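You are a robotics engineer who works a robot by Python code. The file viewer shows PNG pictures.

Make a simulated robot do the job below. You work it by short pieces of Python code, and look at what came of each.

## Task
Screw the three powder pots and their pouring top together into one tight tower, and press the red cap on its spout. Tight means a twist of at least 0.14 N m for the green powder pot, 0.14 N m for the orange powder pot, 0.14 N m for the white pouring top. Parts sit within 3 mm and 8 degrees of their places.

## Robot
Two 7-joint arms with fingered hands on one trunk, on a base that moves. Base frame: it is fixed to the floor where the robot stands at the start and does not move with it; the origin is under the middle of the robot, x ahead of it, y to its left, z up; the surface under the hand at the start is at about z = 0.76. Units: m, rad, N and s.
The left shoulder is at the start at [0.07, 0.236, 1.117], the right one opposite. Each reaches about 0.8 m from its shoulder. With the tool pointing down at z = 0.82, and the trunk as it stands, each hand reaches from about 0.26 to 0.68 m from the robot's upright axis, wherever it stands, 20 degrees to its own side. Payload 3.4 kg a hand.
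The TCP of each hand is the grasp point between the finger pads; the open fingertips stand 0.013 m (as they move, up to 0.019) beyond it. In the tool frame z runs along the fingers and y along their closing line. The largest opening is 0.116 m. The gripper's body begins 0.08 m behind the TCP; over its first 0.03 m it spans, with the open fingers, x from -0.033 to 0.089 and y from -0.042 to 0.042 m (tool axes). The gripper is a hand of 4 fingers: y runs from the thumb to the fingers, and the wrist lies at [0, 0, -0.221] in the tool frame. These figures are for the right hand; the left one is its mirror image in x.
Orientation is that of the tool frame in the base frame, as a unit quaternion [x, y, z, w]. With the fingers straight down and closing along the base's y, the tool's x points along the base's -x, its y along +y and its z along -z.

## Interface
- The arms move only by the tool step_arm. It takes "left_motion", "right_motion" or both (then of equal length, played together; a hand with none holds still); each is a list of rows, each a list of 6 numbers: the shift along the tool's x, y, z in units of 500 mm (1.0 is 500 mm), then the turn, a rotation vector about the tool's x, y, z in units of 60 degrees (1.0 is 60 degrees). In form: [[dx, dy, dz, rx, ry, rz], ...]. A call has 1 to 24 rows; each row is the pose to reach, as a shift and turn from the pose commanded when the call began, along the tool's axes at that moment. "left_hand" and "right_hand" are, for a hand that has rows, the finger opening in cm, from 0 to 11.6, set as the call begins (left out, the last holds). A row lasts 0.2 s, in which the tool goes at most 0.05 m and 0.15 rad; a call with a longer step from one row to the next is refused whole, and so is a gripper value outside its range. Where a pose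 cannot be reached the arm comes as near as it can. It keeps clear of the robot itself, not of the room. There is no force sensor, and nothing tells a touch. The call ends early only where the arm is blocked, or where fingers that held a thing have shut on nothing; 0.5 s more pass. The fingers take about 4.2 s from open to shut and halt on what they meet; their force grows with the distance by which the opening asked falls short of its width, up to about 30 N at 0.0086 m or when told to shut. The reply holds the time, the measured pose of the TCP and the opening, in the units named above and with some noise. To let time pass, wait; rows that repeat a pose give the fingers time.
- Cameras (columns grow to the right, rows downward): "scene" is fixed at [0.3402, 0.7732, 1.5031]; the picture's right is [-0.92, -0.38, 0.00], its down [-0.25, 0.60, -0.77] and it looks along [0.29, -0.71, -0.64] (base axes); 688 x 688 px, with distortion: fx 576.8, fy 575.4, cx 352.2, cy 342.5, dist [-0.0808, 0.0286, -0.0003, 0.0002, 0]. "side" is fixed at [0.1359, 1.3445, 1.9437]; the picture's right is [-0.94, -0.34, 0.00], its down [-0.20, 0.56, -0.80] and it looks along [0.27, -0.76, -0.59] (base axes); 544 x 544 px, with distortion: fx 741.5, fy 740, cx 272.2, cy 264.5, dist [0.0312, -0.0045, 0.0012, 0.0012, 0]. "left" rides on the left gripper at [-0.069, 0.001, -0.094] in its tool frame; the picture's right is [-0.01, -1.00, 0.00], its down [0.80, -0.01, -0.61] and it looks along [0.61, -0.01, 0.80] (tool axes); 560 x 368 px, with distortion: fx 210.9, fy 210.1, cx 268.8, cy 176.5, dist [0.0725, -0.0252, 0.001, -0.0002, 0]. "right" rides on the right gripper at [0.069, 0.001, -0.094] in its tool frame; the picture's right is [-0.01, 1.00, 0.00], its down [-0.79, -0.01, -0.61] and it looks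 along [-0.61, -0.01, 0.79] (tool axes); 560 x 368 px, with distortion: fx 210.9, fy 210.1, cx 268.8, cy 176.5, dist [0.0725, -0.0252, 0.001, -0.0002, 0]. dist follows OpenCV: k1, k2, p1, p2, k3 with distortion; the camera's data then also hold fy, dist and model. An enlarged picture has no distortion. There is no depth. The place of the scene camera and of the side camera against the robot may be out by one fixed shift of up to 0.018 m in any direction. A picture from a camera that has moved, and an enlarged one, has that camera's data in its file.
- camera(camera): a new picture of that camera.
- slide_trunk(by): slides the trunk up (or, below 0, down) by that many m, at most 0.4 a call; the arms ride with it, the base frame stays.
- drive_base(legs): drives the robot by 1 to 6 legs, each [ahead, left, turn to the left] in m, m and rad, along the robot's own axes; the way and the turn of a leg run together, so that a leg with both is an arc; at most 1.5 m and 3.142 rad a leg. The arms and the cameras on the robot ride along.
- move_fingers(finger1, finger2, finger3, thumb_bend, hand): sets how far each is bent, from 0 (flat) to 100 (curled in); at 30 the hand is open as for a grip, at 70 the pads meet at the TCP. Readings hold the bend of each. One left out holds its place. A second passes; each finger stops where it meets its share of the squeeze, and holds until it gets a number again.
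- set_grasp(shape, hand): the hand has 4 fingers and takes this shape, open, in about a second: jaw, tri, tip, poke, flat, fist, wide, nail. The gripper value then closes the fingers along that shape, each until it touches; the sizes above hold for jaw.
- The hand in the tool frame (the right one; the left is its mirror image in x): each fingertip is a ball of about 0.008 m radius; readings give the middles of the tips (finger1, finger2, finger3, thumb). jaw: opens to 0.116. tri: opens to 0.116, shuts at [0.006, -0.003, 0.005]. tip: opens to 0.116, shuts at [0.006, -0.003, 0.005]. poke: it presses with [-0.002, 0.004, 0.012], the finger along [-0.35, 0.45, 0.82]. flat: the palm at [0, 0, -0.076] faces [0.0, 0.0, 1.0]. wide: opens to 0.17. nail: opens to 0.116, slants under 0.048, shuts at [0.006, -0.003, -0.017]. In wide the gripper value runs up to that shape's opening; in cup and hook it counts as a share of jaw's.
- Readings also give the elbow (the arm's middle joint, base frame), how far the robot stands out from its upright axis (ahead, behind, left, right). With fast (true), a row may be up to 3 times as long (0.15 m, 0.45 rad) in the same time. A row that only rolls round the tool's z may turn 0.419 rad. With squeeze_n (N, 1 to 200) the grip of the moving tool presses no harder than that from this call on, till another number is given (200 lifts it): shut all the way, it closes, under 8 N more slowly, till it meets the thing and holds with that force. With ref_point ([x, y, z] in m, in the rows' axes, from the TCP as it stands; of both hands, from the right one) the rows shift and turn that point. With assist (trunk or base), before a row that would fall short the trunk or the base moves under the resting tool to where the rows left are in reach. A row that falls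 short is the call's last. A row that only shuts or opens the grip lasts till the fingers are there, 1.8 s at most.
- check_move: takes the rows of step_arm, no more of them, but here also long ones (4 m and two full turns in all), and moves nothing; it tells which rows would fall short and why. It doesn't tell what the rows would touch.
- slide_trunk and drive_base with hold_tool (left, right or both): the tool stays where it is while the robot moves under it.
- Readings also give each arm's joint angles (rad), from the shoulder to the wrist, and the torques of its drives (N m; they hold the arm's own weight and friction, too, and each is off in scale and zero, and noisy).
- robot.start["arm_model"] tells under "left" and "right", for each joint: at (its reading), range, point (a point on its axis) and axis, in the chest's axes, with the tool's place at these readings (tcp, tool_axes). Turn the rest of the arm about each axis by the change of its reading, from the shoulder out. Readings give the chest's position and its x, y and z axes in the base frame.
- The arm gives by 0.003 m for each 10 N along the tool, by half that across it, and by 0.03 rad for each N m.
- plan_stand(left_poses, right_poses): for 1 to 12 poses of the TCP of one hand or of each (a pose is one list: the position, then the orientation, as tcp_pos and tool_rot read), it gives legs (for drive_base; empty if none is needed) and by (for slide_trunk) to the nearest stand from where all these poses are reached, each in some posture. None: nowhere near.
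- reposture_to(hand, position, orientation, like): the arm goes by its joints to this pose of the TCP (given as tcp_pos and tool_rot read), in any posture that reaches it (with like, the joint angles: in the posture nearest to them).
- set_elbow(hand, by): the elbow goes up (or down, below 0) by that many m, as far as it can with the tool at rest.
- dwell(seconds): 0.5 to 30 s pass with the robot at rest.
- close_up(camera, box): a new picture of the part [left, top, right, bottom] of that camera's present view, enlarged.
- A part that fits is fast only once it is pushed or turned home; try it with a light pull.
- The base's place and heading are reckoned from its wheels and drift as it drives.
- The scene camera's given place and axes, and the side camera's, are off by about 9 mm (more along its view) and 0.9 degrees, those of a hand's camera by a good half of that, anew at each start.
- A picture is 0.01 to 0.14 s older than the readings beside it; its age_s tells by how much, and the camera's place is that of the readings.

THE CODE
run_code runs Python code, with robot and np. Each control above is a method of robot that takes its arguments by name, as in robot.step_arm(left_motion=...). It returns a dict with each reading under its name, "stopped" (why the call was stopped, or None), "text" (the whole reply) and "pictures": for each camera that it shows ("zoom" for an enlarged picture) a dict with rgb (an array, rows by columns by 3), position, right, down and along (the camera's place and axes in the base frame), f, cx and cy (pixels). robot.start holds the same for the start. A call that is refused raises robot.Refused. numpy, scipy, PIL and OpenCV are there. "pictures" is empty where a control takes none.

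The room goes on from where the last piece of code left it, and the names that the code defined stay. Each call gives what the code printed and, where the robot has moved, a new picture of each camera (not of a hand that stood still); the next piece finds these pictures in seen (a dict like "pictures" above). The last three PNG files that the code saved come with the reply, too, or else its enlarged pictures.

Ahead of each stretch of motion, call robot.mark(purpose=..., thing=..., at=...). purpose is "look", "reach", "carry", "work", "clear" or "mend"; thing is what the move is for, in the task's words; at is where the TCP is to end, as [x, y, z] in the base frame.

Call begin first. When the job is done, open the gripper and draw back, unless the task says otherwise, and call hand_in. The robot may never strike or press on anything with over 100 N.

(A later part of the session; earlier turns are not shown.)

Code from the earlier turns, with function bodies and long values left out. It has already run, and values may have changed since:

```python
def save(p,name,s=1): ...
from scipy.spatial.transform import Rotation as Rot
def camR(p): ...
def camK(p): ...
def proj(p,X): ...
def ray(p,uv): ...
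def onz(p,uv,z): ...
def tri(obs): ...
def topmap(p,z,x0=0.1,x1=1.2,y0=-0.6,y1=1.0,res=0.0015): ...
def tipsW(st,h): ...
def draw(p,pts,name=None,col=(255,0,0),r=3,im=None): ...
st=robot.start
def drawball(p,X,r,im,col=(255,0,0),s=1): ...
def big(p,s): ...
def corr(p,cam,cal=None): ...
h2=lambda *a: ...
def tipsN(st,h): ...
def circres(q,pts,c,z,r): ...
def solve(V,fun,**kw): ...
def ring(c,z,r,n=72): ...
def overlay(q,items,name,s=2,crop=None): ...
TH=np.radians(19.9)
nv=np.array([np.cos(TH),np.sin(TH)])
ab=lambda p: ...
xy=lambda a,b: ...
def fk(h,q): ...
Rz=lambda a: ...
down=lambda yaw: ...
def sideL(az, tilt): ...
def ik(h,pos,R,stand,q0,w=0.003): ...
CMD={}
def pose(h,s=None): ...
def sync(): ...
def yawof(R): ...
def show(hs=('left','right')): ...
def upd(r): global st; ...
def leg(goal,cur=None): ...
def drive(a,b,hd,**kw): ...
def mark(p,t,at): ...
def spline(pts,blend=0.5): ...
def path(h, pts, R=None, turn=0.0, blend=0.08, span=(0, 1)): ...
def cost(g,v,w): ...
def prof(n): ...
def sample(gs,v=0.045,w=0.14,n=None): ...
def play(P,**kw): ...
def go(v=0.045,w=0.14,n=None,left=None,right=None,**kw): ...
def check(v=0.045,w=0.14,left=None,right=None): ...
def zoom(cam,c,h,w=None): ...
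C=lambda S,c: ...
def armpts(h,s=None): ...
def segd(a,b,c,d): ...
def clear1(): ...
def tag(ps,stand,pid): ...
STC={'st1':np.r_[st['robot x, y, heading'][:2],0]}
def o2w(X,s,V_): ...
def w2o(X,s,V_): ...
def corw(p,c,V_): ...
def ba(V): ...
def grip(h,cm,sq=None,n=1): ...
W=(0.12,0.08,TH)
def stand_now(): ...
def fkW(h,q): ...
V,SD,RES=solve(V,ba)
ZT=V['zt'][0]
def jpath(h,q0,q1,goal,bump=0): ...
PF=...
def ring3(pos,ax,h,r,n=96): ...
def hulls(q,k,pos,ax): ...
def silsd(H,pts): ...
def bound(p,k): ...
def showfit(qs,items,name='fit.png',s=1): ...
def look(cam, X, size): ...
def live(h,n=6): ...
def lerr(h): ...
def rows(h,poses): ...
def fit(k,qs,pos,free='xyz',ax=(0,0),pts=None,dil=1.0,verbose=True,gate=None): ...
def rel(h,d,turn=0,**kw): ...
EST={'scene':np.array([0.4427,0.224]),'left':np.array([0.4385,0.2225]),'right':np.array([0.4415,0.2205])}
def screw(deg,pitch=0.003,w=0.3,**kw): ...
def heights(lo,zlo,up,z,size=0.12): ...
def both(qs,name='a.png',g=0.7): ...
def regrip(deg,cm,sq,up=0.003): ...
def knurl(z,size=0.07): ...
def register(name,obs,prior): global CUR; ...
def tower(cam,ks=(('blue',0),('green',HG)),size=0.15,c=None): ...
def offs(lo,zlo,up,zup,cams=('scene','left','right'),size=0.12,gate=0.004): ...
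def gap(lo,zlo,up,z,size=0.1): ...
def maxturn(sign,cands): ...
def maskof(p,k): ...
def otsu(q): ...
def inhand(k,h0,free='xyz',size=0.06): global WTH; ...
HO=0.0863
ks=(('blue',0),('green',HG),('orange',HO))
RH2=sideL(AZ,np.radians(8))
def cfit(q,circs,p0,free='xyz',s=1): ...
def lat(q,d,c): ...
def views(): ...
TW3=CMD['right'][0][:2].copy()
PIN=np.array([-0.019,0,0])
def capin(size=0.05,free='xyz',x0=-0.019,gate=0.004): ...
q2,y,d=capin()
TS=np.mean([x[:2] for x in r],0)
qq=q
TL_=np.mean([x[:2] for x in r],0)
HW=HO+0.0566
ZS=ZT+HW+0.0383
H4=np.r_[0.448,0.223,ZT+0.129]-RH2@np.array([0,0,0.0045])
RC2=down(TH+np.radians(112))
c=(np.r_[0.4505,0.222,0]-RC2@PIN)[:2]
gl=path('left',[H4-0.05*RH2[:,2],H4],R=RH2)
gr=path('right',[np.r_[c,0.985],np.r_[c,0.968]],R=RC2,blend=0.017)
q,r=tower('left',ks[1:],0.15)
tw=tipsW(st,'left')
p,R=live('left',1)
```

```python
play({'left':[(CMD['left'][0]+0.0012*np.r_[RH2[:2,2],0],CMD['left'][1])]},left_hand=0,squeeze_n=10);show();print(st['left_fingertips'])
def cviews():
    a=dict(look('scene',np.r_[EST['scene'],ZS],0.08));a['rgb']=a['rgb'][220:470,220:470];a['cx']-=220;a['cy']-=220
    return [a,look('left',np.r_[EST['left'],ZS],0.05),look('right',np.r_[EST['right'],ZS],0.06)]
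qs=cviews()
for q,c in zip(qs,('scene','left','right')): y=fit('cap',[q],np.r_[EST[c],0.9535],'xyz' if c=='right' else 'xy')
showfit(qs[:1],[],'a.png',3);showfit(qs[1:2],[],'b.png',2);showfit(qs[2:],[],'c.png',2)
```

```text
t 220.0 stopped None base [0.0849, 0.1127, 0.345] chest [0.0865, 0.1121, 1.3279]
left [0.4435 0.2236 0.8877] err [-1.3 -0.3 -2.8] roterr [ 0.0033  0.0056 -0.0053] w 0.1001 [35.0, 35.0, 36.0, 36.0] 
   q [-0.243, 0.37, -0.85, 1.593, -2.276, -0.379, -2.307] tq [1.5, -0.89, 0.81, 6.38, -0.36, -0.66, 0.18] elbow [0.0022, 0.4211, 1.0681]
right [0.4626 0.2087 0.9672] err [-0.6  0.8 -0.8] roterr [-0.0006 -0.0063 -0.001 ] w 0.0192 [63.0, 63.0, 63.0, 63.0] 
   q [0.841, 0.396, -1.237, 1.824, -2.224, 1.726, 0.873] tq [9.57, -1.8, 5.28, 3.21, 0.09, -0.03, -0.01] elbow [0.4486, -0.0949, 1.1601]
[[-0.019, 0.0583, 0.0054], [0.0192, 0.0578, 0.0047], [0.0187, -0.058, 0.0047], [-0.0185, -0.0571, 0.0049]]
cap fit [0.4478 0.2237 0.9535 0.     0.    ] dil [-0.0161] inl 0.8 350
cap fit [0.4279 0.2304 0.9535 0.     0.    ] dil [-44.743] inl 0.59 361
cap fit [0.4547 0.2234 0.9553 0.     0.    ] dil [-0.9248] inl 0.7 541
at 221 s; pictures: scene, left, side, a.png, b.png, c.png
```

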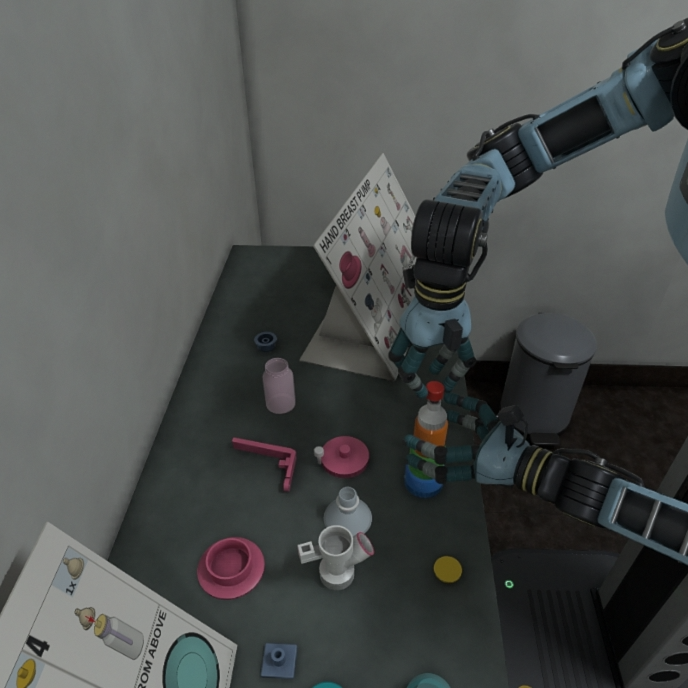

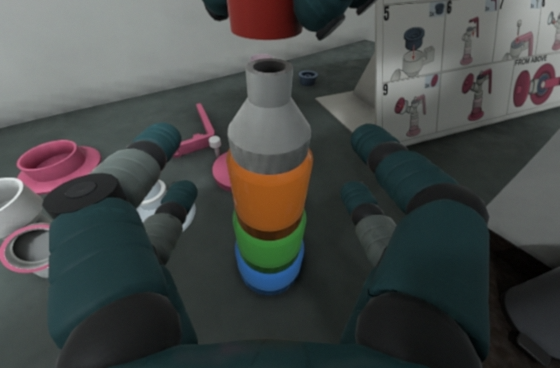

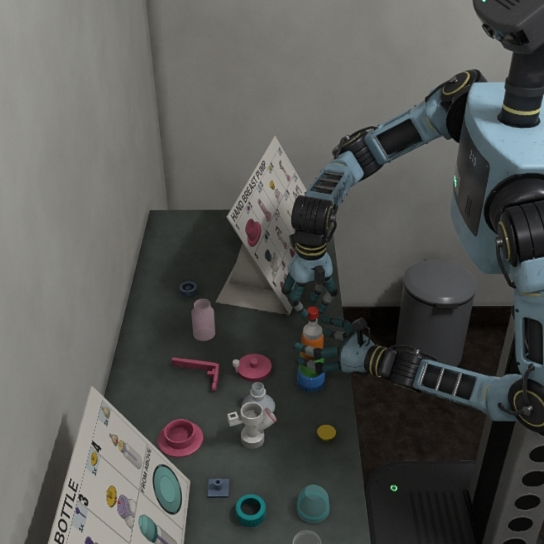

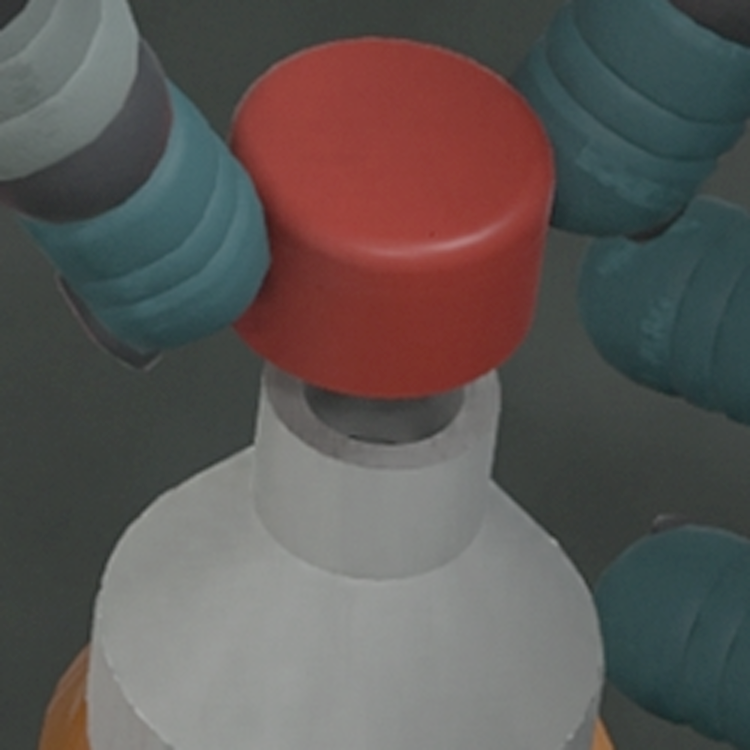

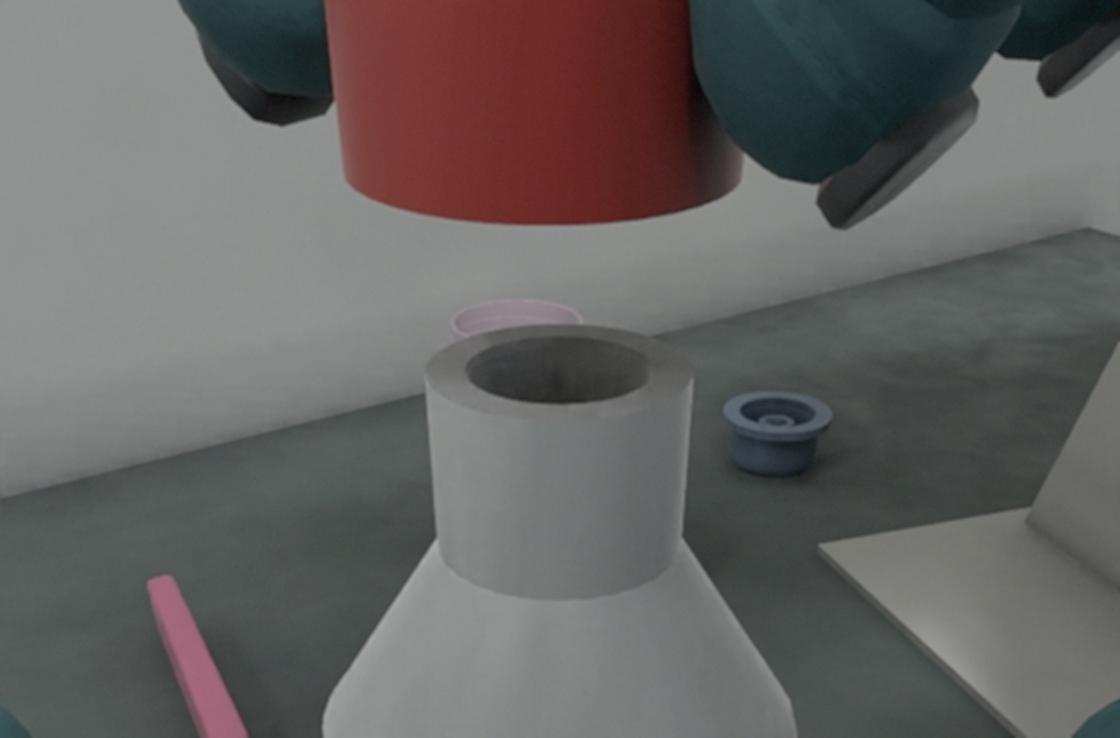

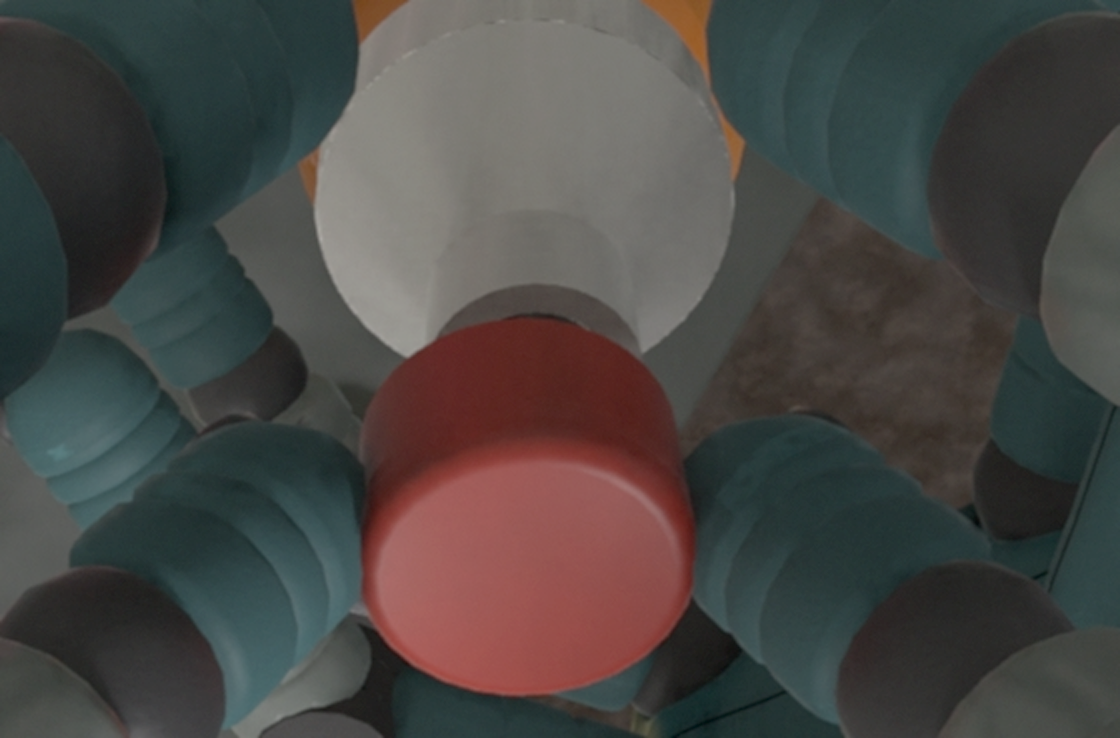

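```python
rel('right',[-0.0006,-0.0008,-0.0075],n=10);show();print(st['left_fingertips'])
qs=cviews()
showfit(qs[:1],[],'a.png',3);showfit(qs[1:2],[],'b.png',2)
```

```text
t 224.7 stopped None base [0.0849, 0.1127, 0.345] chest [0.0865, 0.1121, 1.3279]
left [0.4435 0.2236 0.8876] err [-1.3 -0.3 -2.9] roterr [ 0.0033  0.0056 -0.0053] w 0.0333 [56.0, 54.0, 58.0, 61.0] 
   q [-0.243, 0.37, -0.85, 1.593, -2.276, -0.379, -2.307] tq [1.95, -0.94, 1.03, 6.44, -0.35, -0.78, 0.14] elbow [0.0022, 0.4211, 1.0681]
right [0.4627 0.2071 0.9605] err [ 0.1  0.  -0. ] roterr [-0.0006 -0.0063 -0.001 ] w 0.0196 [63.0, 63.0, 63.0, 63.0] 
   q [0.833, 0.4, -1.246, 1.817, -2.234, 1.71, 0.869] tq [9.15, -2.46, 4.98, 2.73, 0.07, -0.13, -0.06] elbow [0.4469, -0.0959, 1.1567]
[[-0.0188, 0.0275, 0.0049], [0.0189, 0.031, 0.0053], [0.019, -0.0255, 0.0043], [-0.0188, -0.0202, 0.0033]]
at 225 s; pictures: scene, right, left, side, a.png, b.png
```

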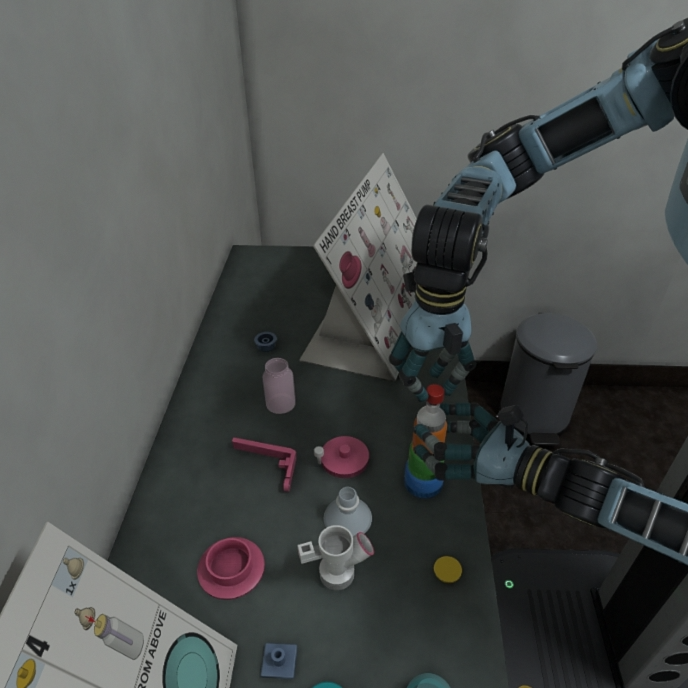

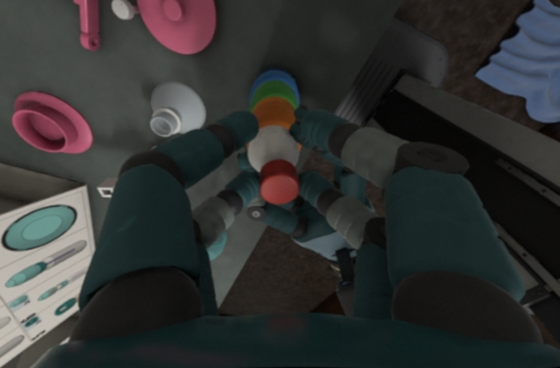

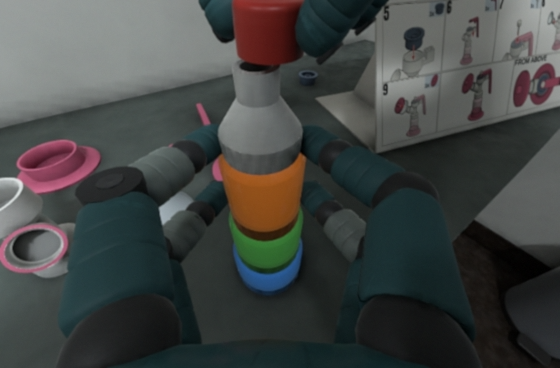

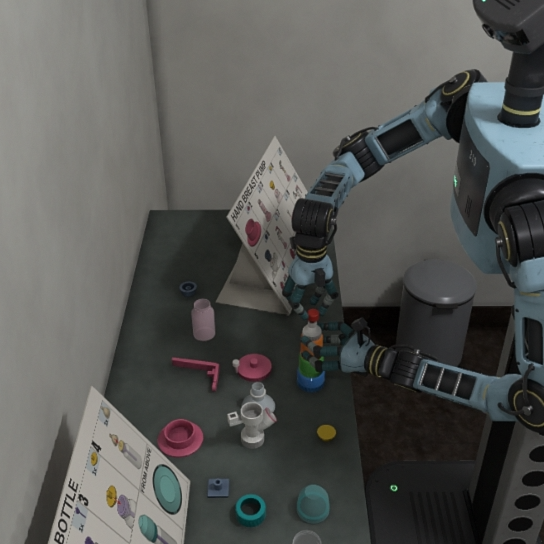

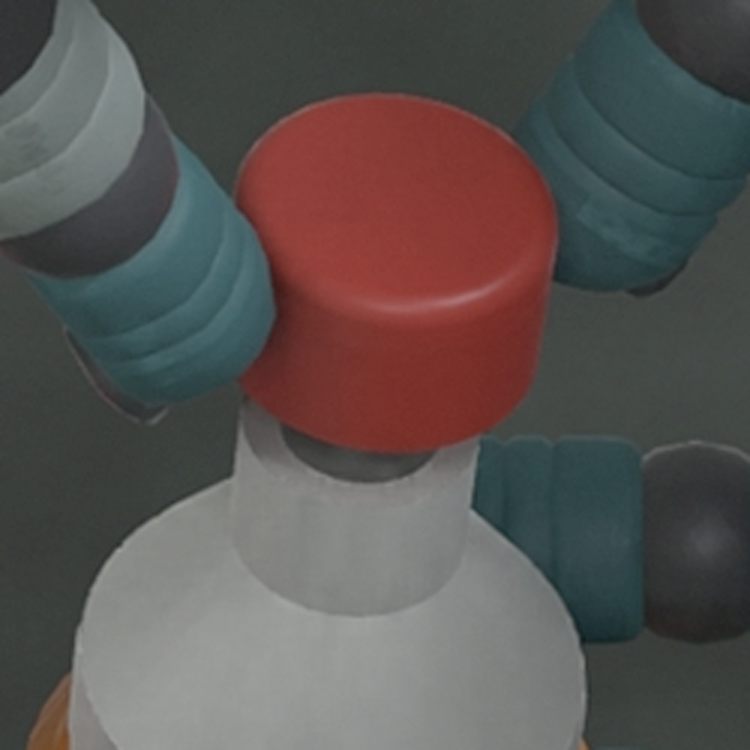

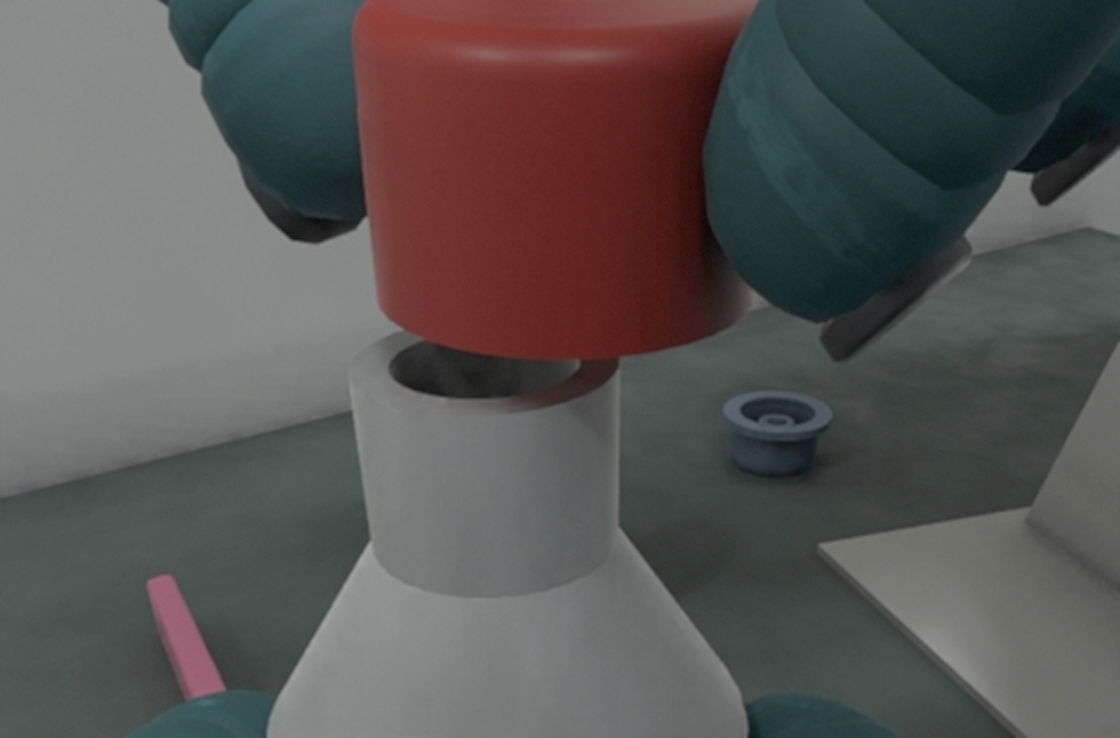

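```python
ax=np.r_[RH2[:2,2],0];ax/=np.linalg.norm(ax);Q=Rot.from_rotvec(ax*0.027).as_matrix()
piv=np.r_[0.448,0.223,ZT]+0.029*RH2[:,1]
pn=piv+Q@(CMD['left'][0]-piv);print((pn-CMD['left'][0])@RH2)
mark('mend','tower',pn)
go(left=path('left',[pn],R=Q@CMD['left'][1]),n=3);show();print(st['left_fingertips'])
qs=cviews();q,r=tower('scene',ks,0.22);capin()
showfit(qs[:1],[],'a.png',3);showfit(qs[1:2],[],'b.png',2)
```

```text
[ 0.0008 -0.0035  0.0001]
t 225.8 stopped None base [0.0849, 0.1127, 0.345] chest [0.0865, 0.1123, 1.3279]
left [0.4448 0.2221 0.8878] err [ 0.9  1.6 -1.9] roterr [-0.0013 -0.0003 -0.0012] w 0.0333 [56.0, 54.0, 58.0, 61.0] 
   q [-0.248, 0.358, -0.848, 1.585, -2.286, -0.384, -2.332] tq [1.71, -1.31, 0.35, 5.69, -0.24, -0.44, 0.23] elbow [0.0001, 0.4132, 1.071]
right [0.4626 0.2074 0.9604] err [ 0.   0.3 -0.1] roterr [-0.0006 -0.0063 -0.001 ] w 0.02 [63.0, 63.0, 63.0, 63.0] 
   q [0.833, 0.4, -1.246, 1.817, -2.234, 1.709, 0.869] tq [9.66, -2.15, 5.16, 2.87, 0.08, -0.04, -0.02] elbow [0.4469, -0.0959, 1.1567]
[[-0.0188, 0.0275, 0.0049], [0.0189, 0.031, 0.0053], [0.019, -0.0255, 0.0043], [-0.0188, -0.0202, 0.0033]]
blue fit [0.4467 0.2228 0.7609 0.     0.    ] dil [-0.7778] inl 0.83 405
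green fit [0.4468 0.2224 0.8013 0.     0.    ] dil [-1.0519] inl 0.68 371
orange fit [0.4461 0.2234 0.8472 0.     0.    ] dil [0.2651] inl 0.54 102
cap fit [0.4533 0.222  0.9481 0.     0.    ] dil [-1.1069] inl 0.69 574
 in hand [-0.0189  0.0003  0.0129] [ 0.0054 -0.0023 -1.    ]
at 226 s; pictures: scene, left, side, a.png, b.png
```

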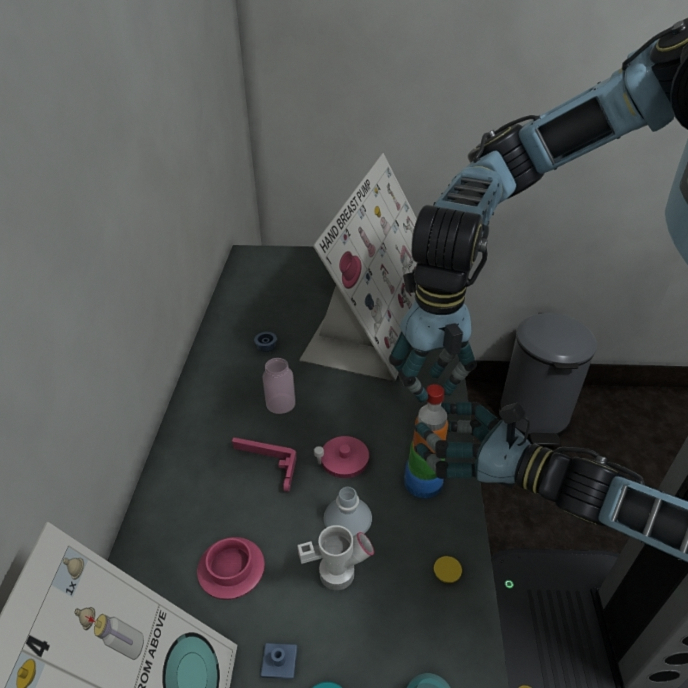

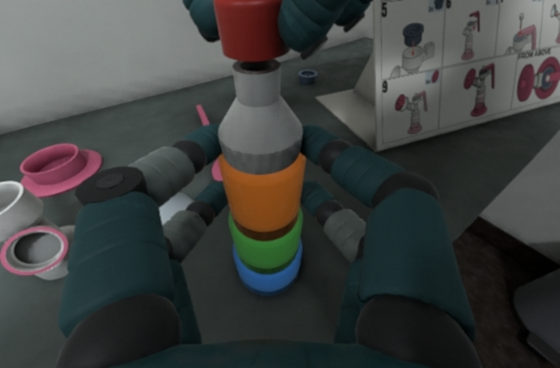

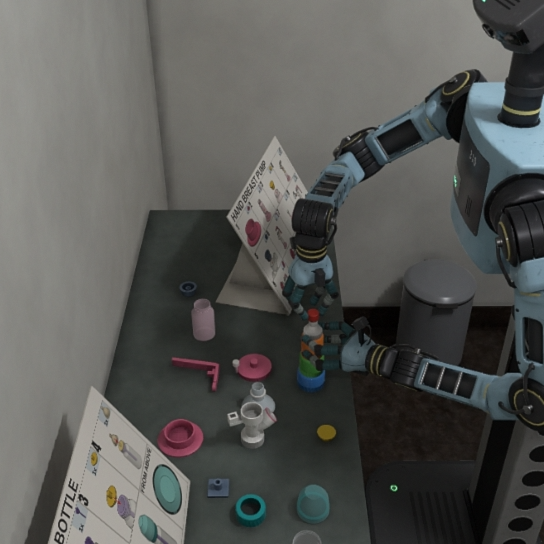

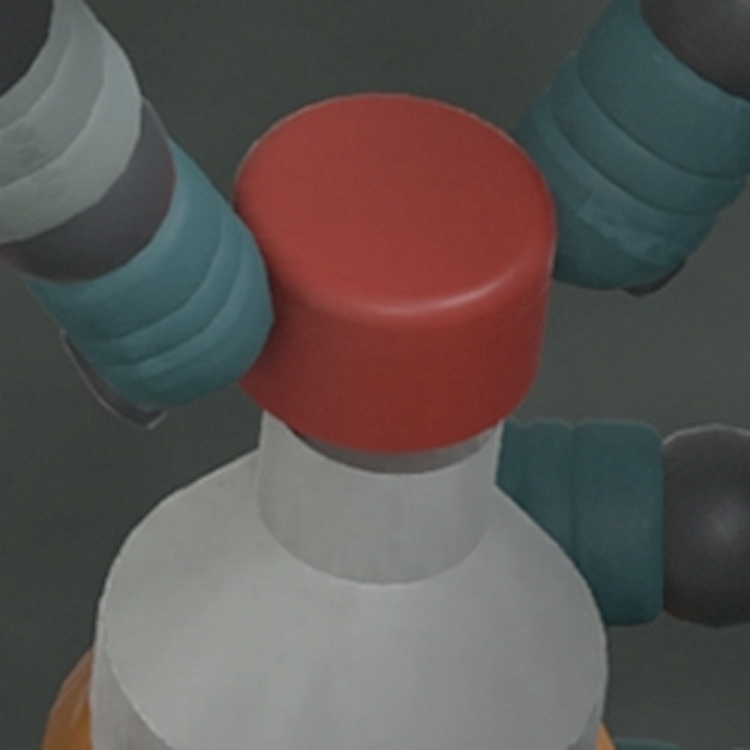

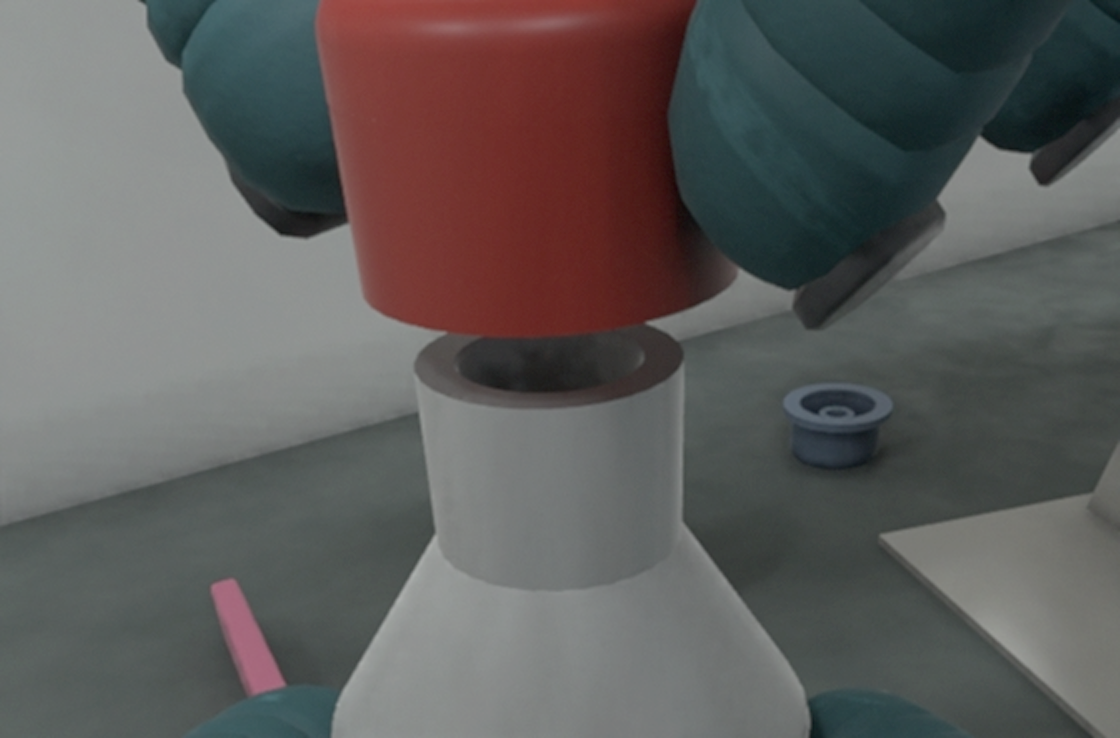

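```python
mark('work','red cap',CMD['right'][0]-[0,0,0.016])
rel('right',[-0.0002,0.0002,-0.010],n=5);show(['right']);print(st['right_fingertips'])
capin();qs=cviews();both(qs[:2])
```

```text
t 227.7 stopped None base [0.0849, 0.1127, 0.345] chest [0.0864, 0.1122, 1.3279]
right [0.4624 0.2089 0.9513] err [0.  1.6 0.8] roterr [-0.0006 -0.0063 -0.001 ] w 0.0194 [63.0, 63.0, 63.0, 63.0] 
   q [0.82, 0.4, -1.258, 1.799, -2.248, 1.686, 0.86] tq [9.26, -1.46, 5.16, 2.93, -0.05, -0.04, -0.04] elbow [0.4446, -0.0958, 1.1564]
[[0.0191, 0.0177, 0.005], [-0.0189, 0.0178, 0.0055], [-0.0194, -0.0184, 0.0053], [0.0187, -0.0182, 0.0048]]
cap fit [0.4514 0.2233 0.9367 0.     0.    ] dil [-0.9735] inl 0.54 569
 in hand [-0.0198  0.0004  0.0133] [ 0.0035 -0.0028 -1.    ]
at 228 s; pictures: scene, right, side, a.png
```

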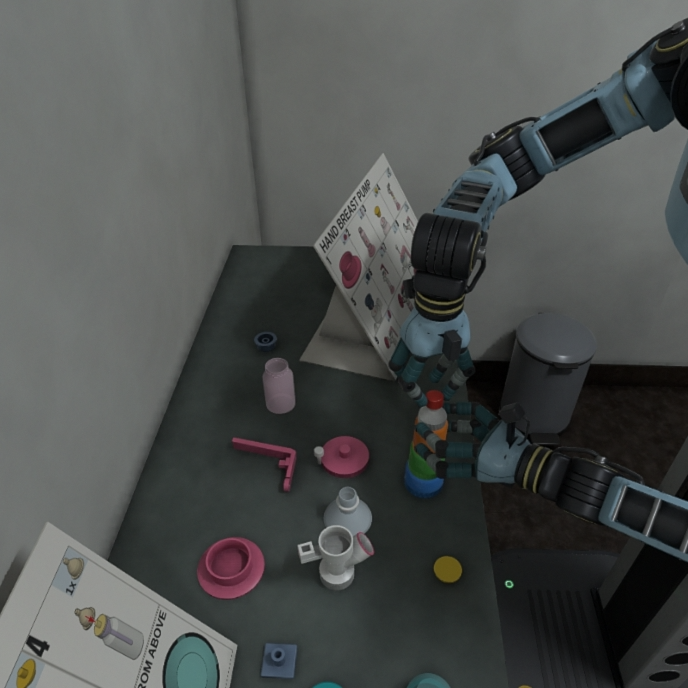

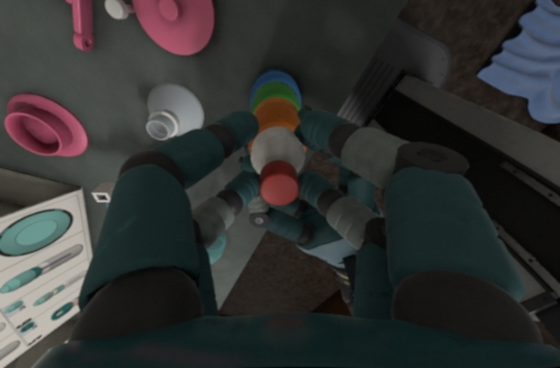

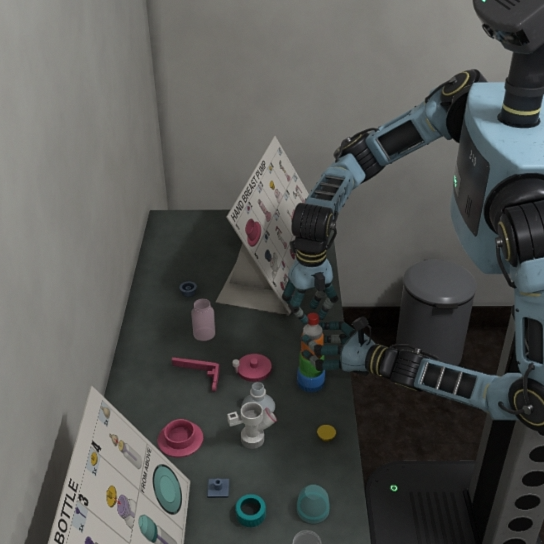

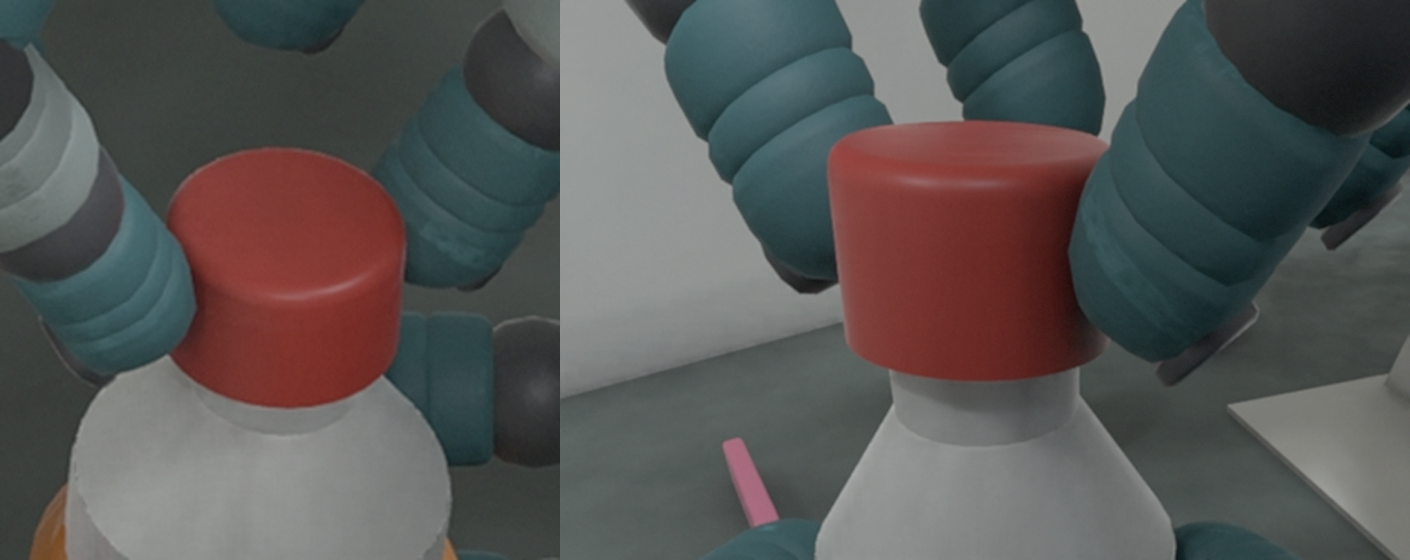

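```python
p,R=CMD['right']
play({'right':[(p-[0,0,z],R) for z in (0.0001,0.0002,0.0004,0.001,0.002,0.0035,0.005,0.006,0.0065)]},right_hand=1.4,squeeze_n=30);show(['right']);print(st['right_fingertips'])
capin();qs=cviews();both(qs[:2])
```

```text
t 230.3 stopped None base [0.0849, 0.1127, 0.345] chest [0.0858, 0.1124, 1.3282]
right [0.4634 0.2075 0.946 ] err [1.  0.2 2. ] roterr [ 0.0047 -0.0043  0.0008] w 0.0151 [65.0, 63.0, 63.0, 65.0] 
   q [0.815, 0.4, -1.264, 1.789, -2.253, 1.672, 0.855] tq [7.39, -1.28, 3.56, 1.92, 0.09, -0.23, 0.01] elbow [0.4429, -0.095, 1.1562]
[[0.0189, 0.016, 0.0037], [-0.0193, 0.0171, 0.0052], [-0.0191, -0.017, 0.0051], [0.0177, -0.015, 0.0042]]
cap fit [0.4632 0.2108 0.9554 0.     0.    ] dil [-28.2368] inl 0.79 569
 in hand [-0.0026 -0.0007 -0.0093] [-0.0012 -0.006  -1.    ]
at 230 s; pictures: scene, right, side, a.png
```

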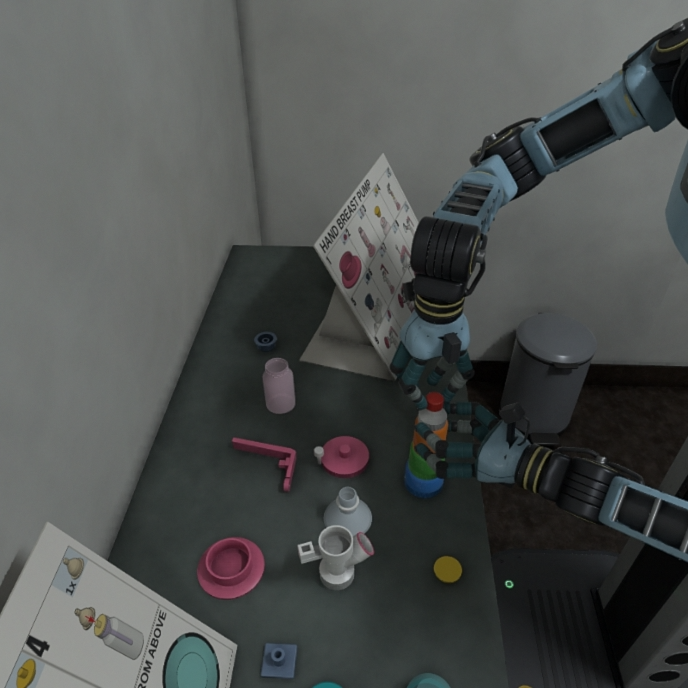

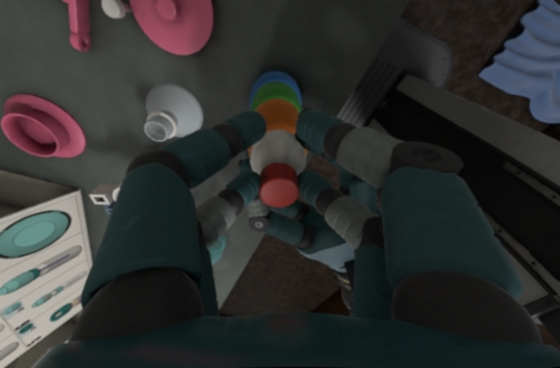

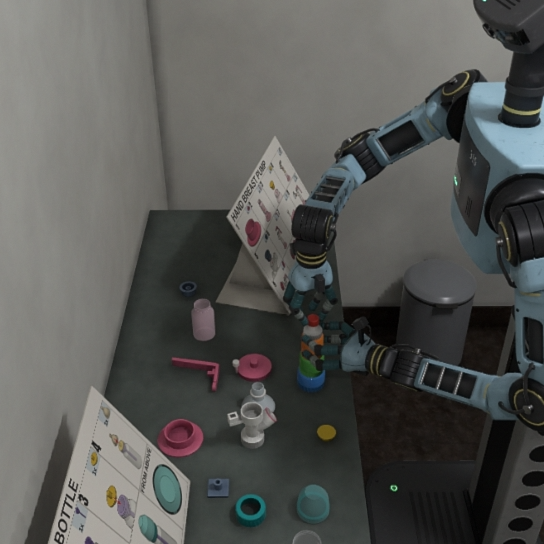

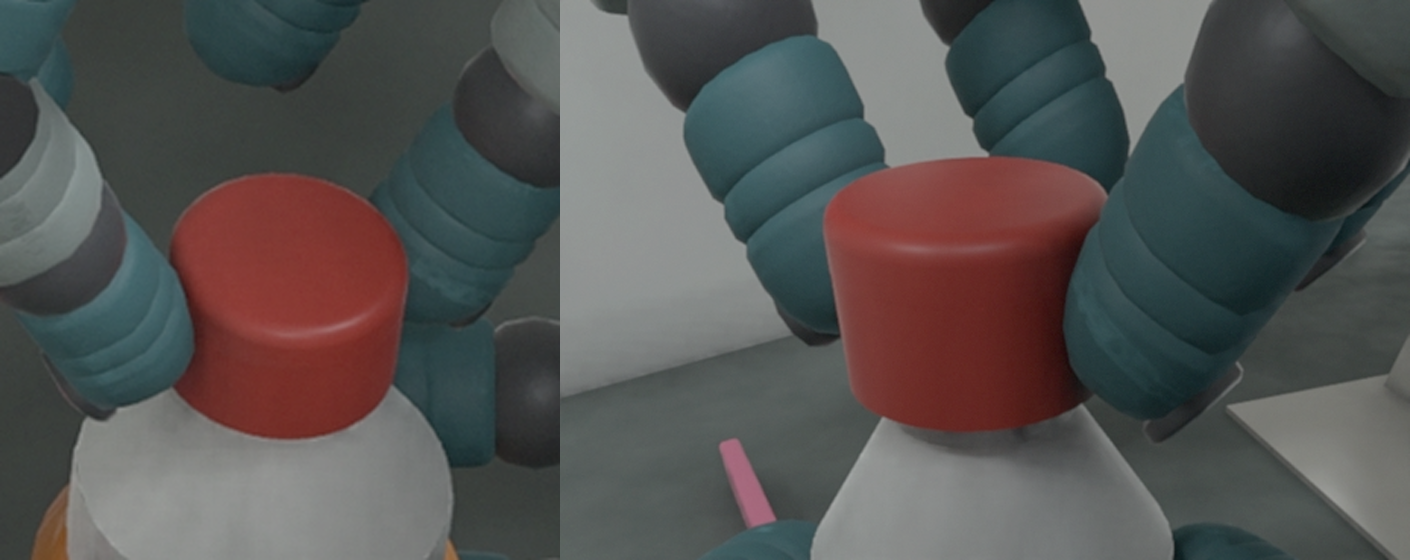

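```python
PF['cap']=[(0,.0121),(.0121,.0121),(.0131,.0117),(.0136,.0106)]
qs=cviews()
showfit(qs[1:2],[],'b.png',2);showfit(qs[2:],[],'c.png',2)
for q,c in zip(qs,('scene','left')): fit('cap',[q],np.r_[EST[c],0.933],'xyuv' if c=='scene' else 'xyzuv',dil=0.1,gate=0.003)
```

```text
cap fit [ 0.4467  0.2217  0.933  -0.0282  0.1118] dil [0.014] inl 0.89 319
cap fit [ 0.4479  0.224   0.9331 -0.0855  0.0262] dil [-0.0055] inl 0.75 492
at 230 s; pictures: b.png, c.png
```

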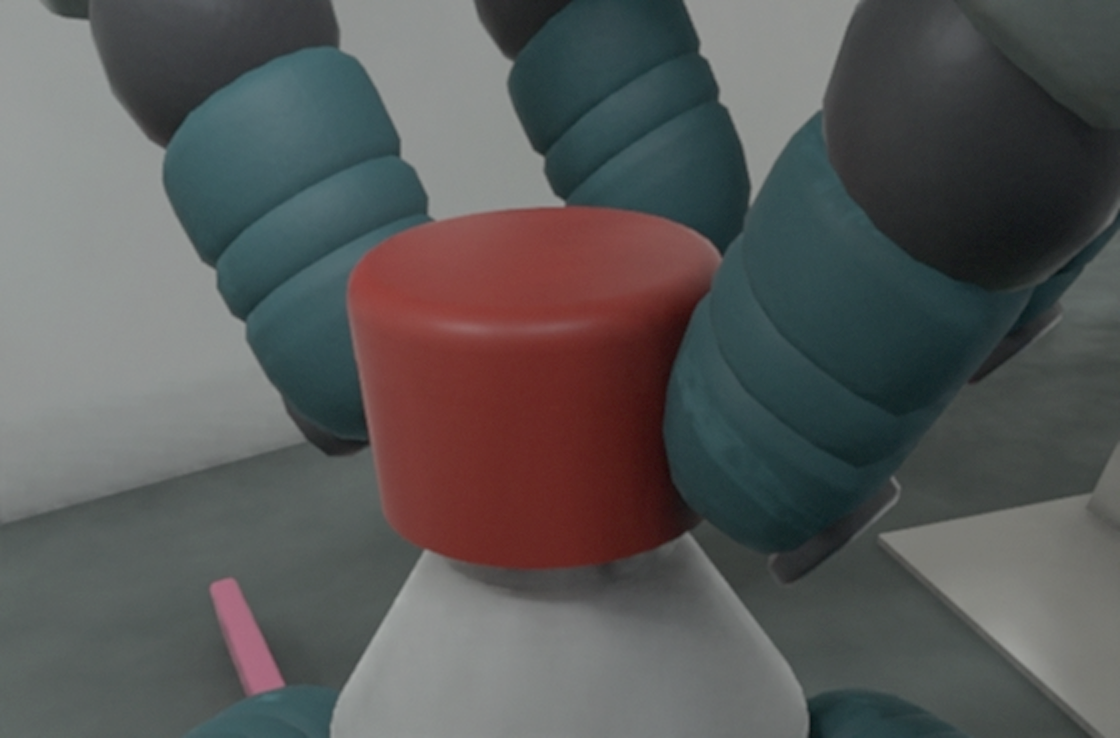

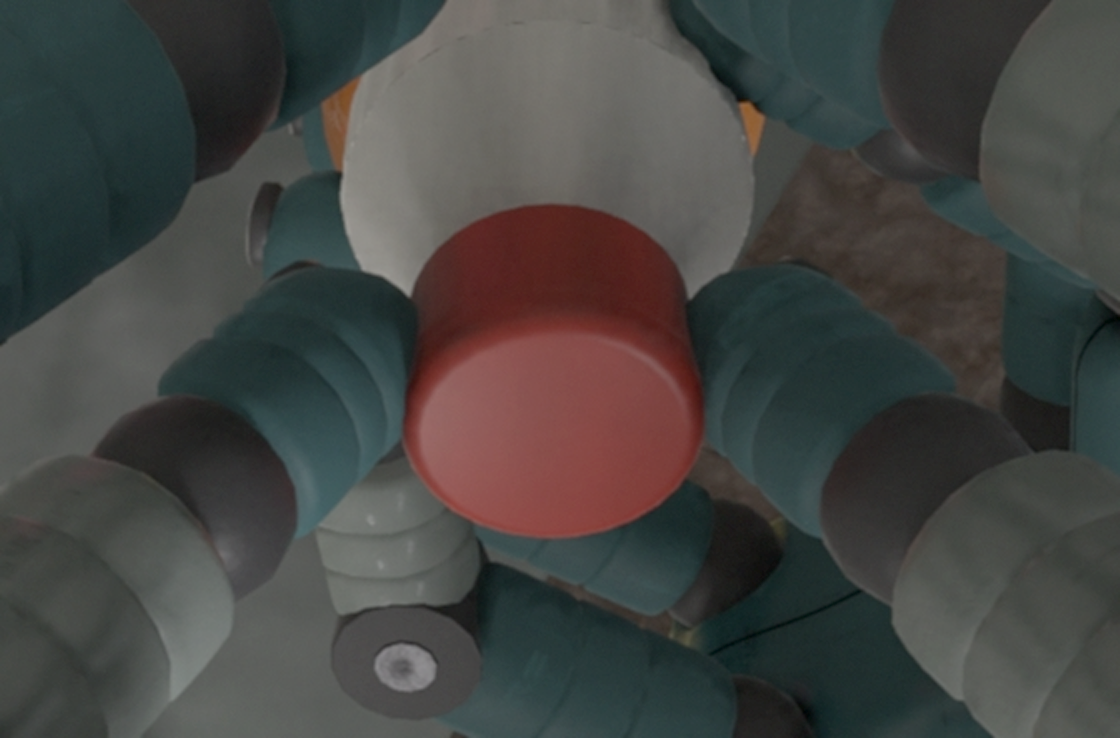

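```python
grip('right',2.9,12)
def capfit():
    qs=cviews()
    for q,c in zip(qs,('scene','left')): fit('cap',[q],np.r_[EST[c],0.933],'xyuv' if c=='scene' else 'xyzuv',dil=0.1,gate=0.003)
    return qs
qs=capfit();both(qs[:2],'a.png')
PZ=CMD['right'][0].copy()
rel('right',RC2@np.array([-0.0006,0,0])+[0,0,0.020],n=3)
grip('right',0,12);show(['right']);print(st['right_fingertips'])
qs=capfit();both(qs[:2],'b.png')
```

```text
cap fit [ 0.4467  0.2214  0.933  -0.0328  0.1096] dil [0.0211] inl 0.88 335
cap fit [ 0.449   0.2239  0.9331 -0.1048  0.0223] dil [-0.007] inl 0.77 509
t 234.2 stopped None base [0.0849, 0.1127, 0.345] chest [0.0863, 0.1127, 1.3282]
right [0.4626 0.2075 0.963 ] err [ 0.6 -0.2 -1. ] roterr [ 0.0002 -0.0045 -0.001 ] w 0.0 [70.0, 71.0, 71.0, 70.0] 
   q [0.836, 0.401, -1.246, 1.822, -2.229, 1.716, 0.873] tq [9.22, -2.02, 5.16, 3.11, 0.07, -0.04, -0.01] elbow [0.4459, -0.0969, 1.1573]
[[0.0189, 0.0068, 0.0049], [-0.0188, 0.0054, 0.0048], [-0.0186, -0.0063, 0.0052], [0.0183, -0.005, 0.0051]]
cap fit [ 0.4466  0.2222  0.933  -0.0148  0.0327] dil [-0.0407] inl 0.91 258
cap fit [ 0.4509  0.2239  0.9314 -0.0383 -0.0049] dil [-0.0081] inl 0.59 662
at 234 s; pictures: scene, right, side, a.png, b.png
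```

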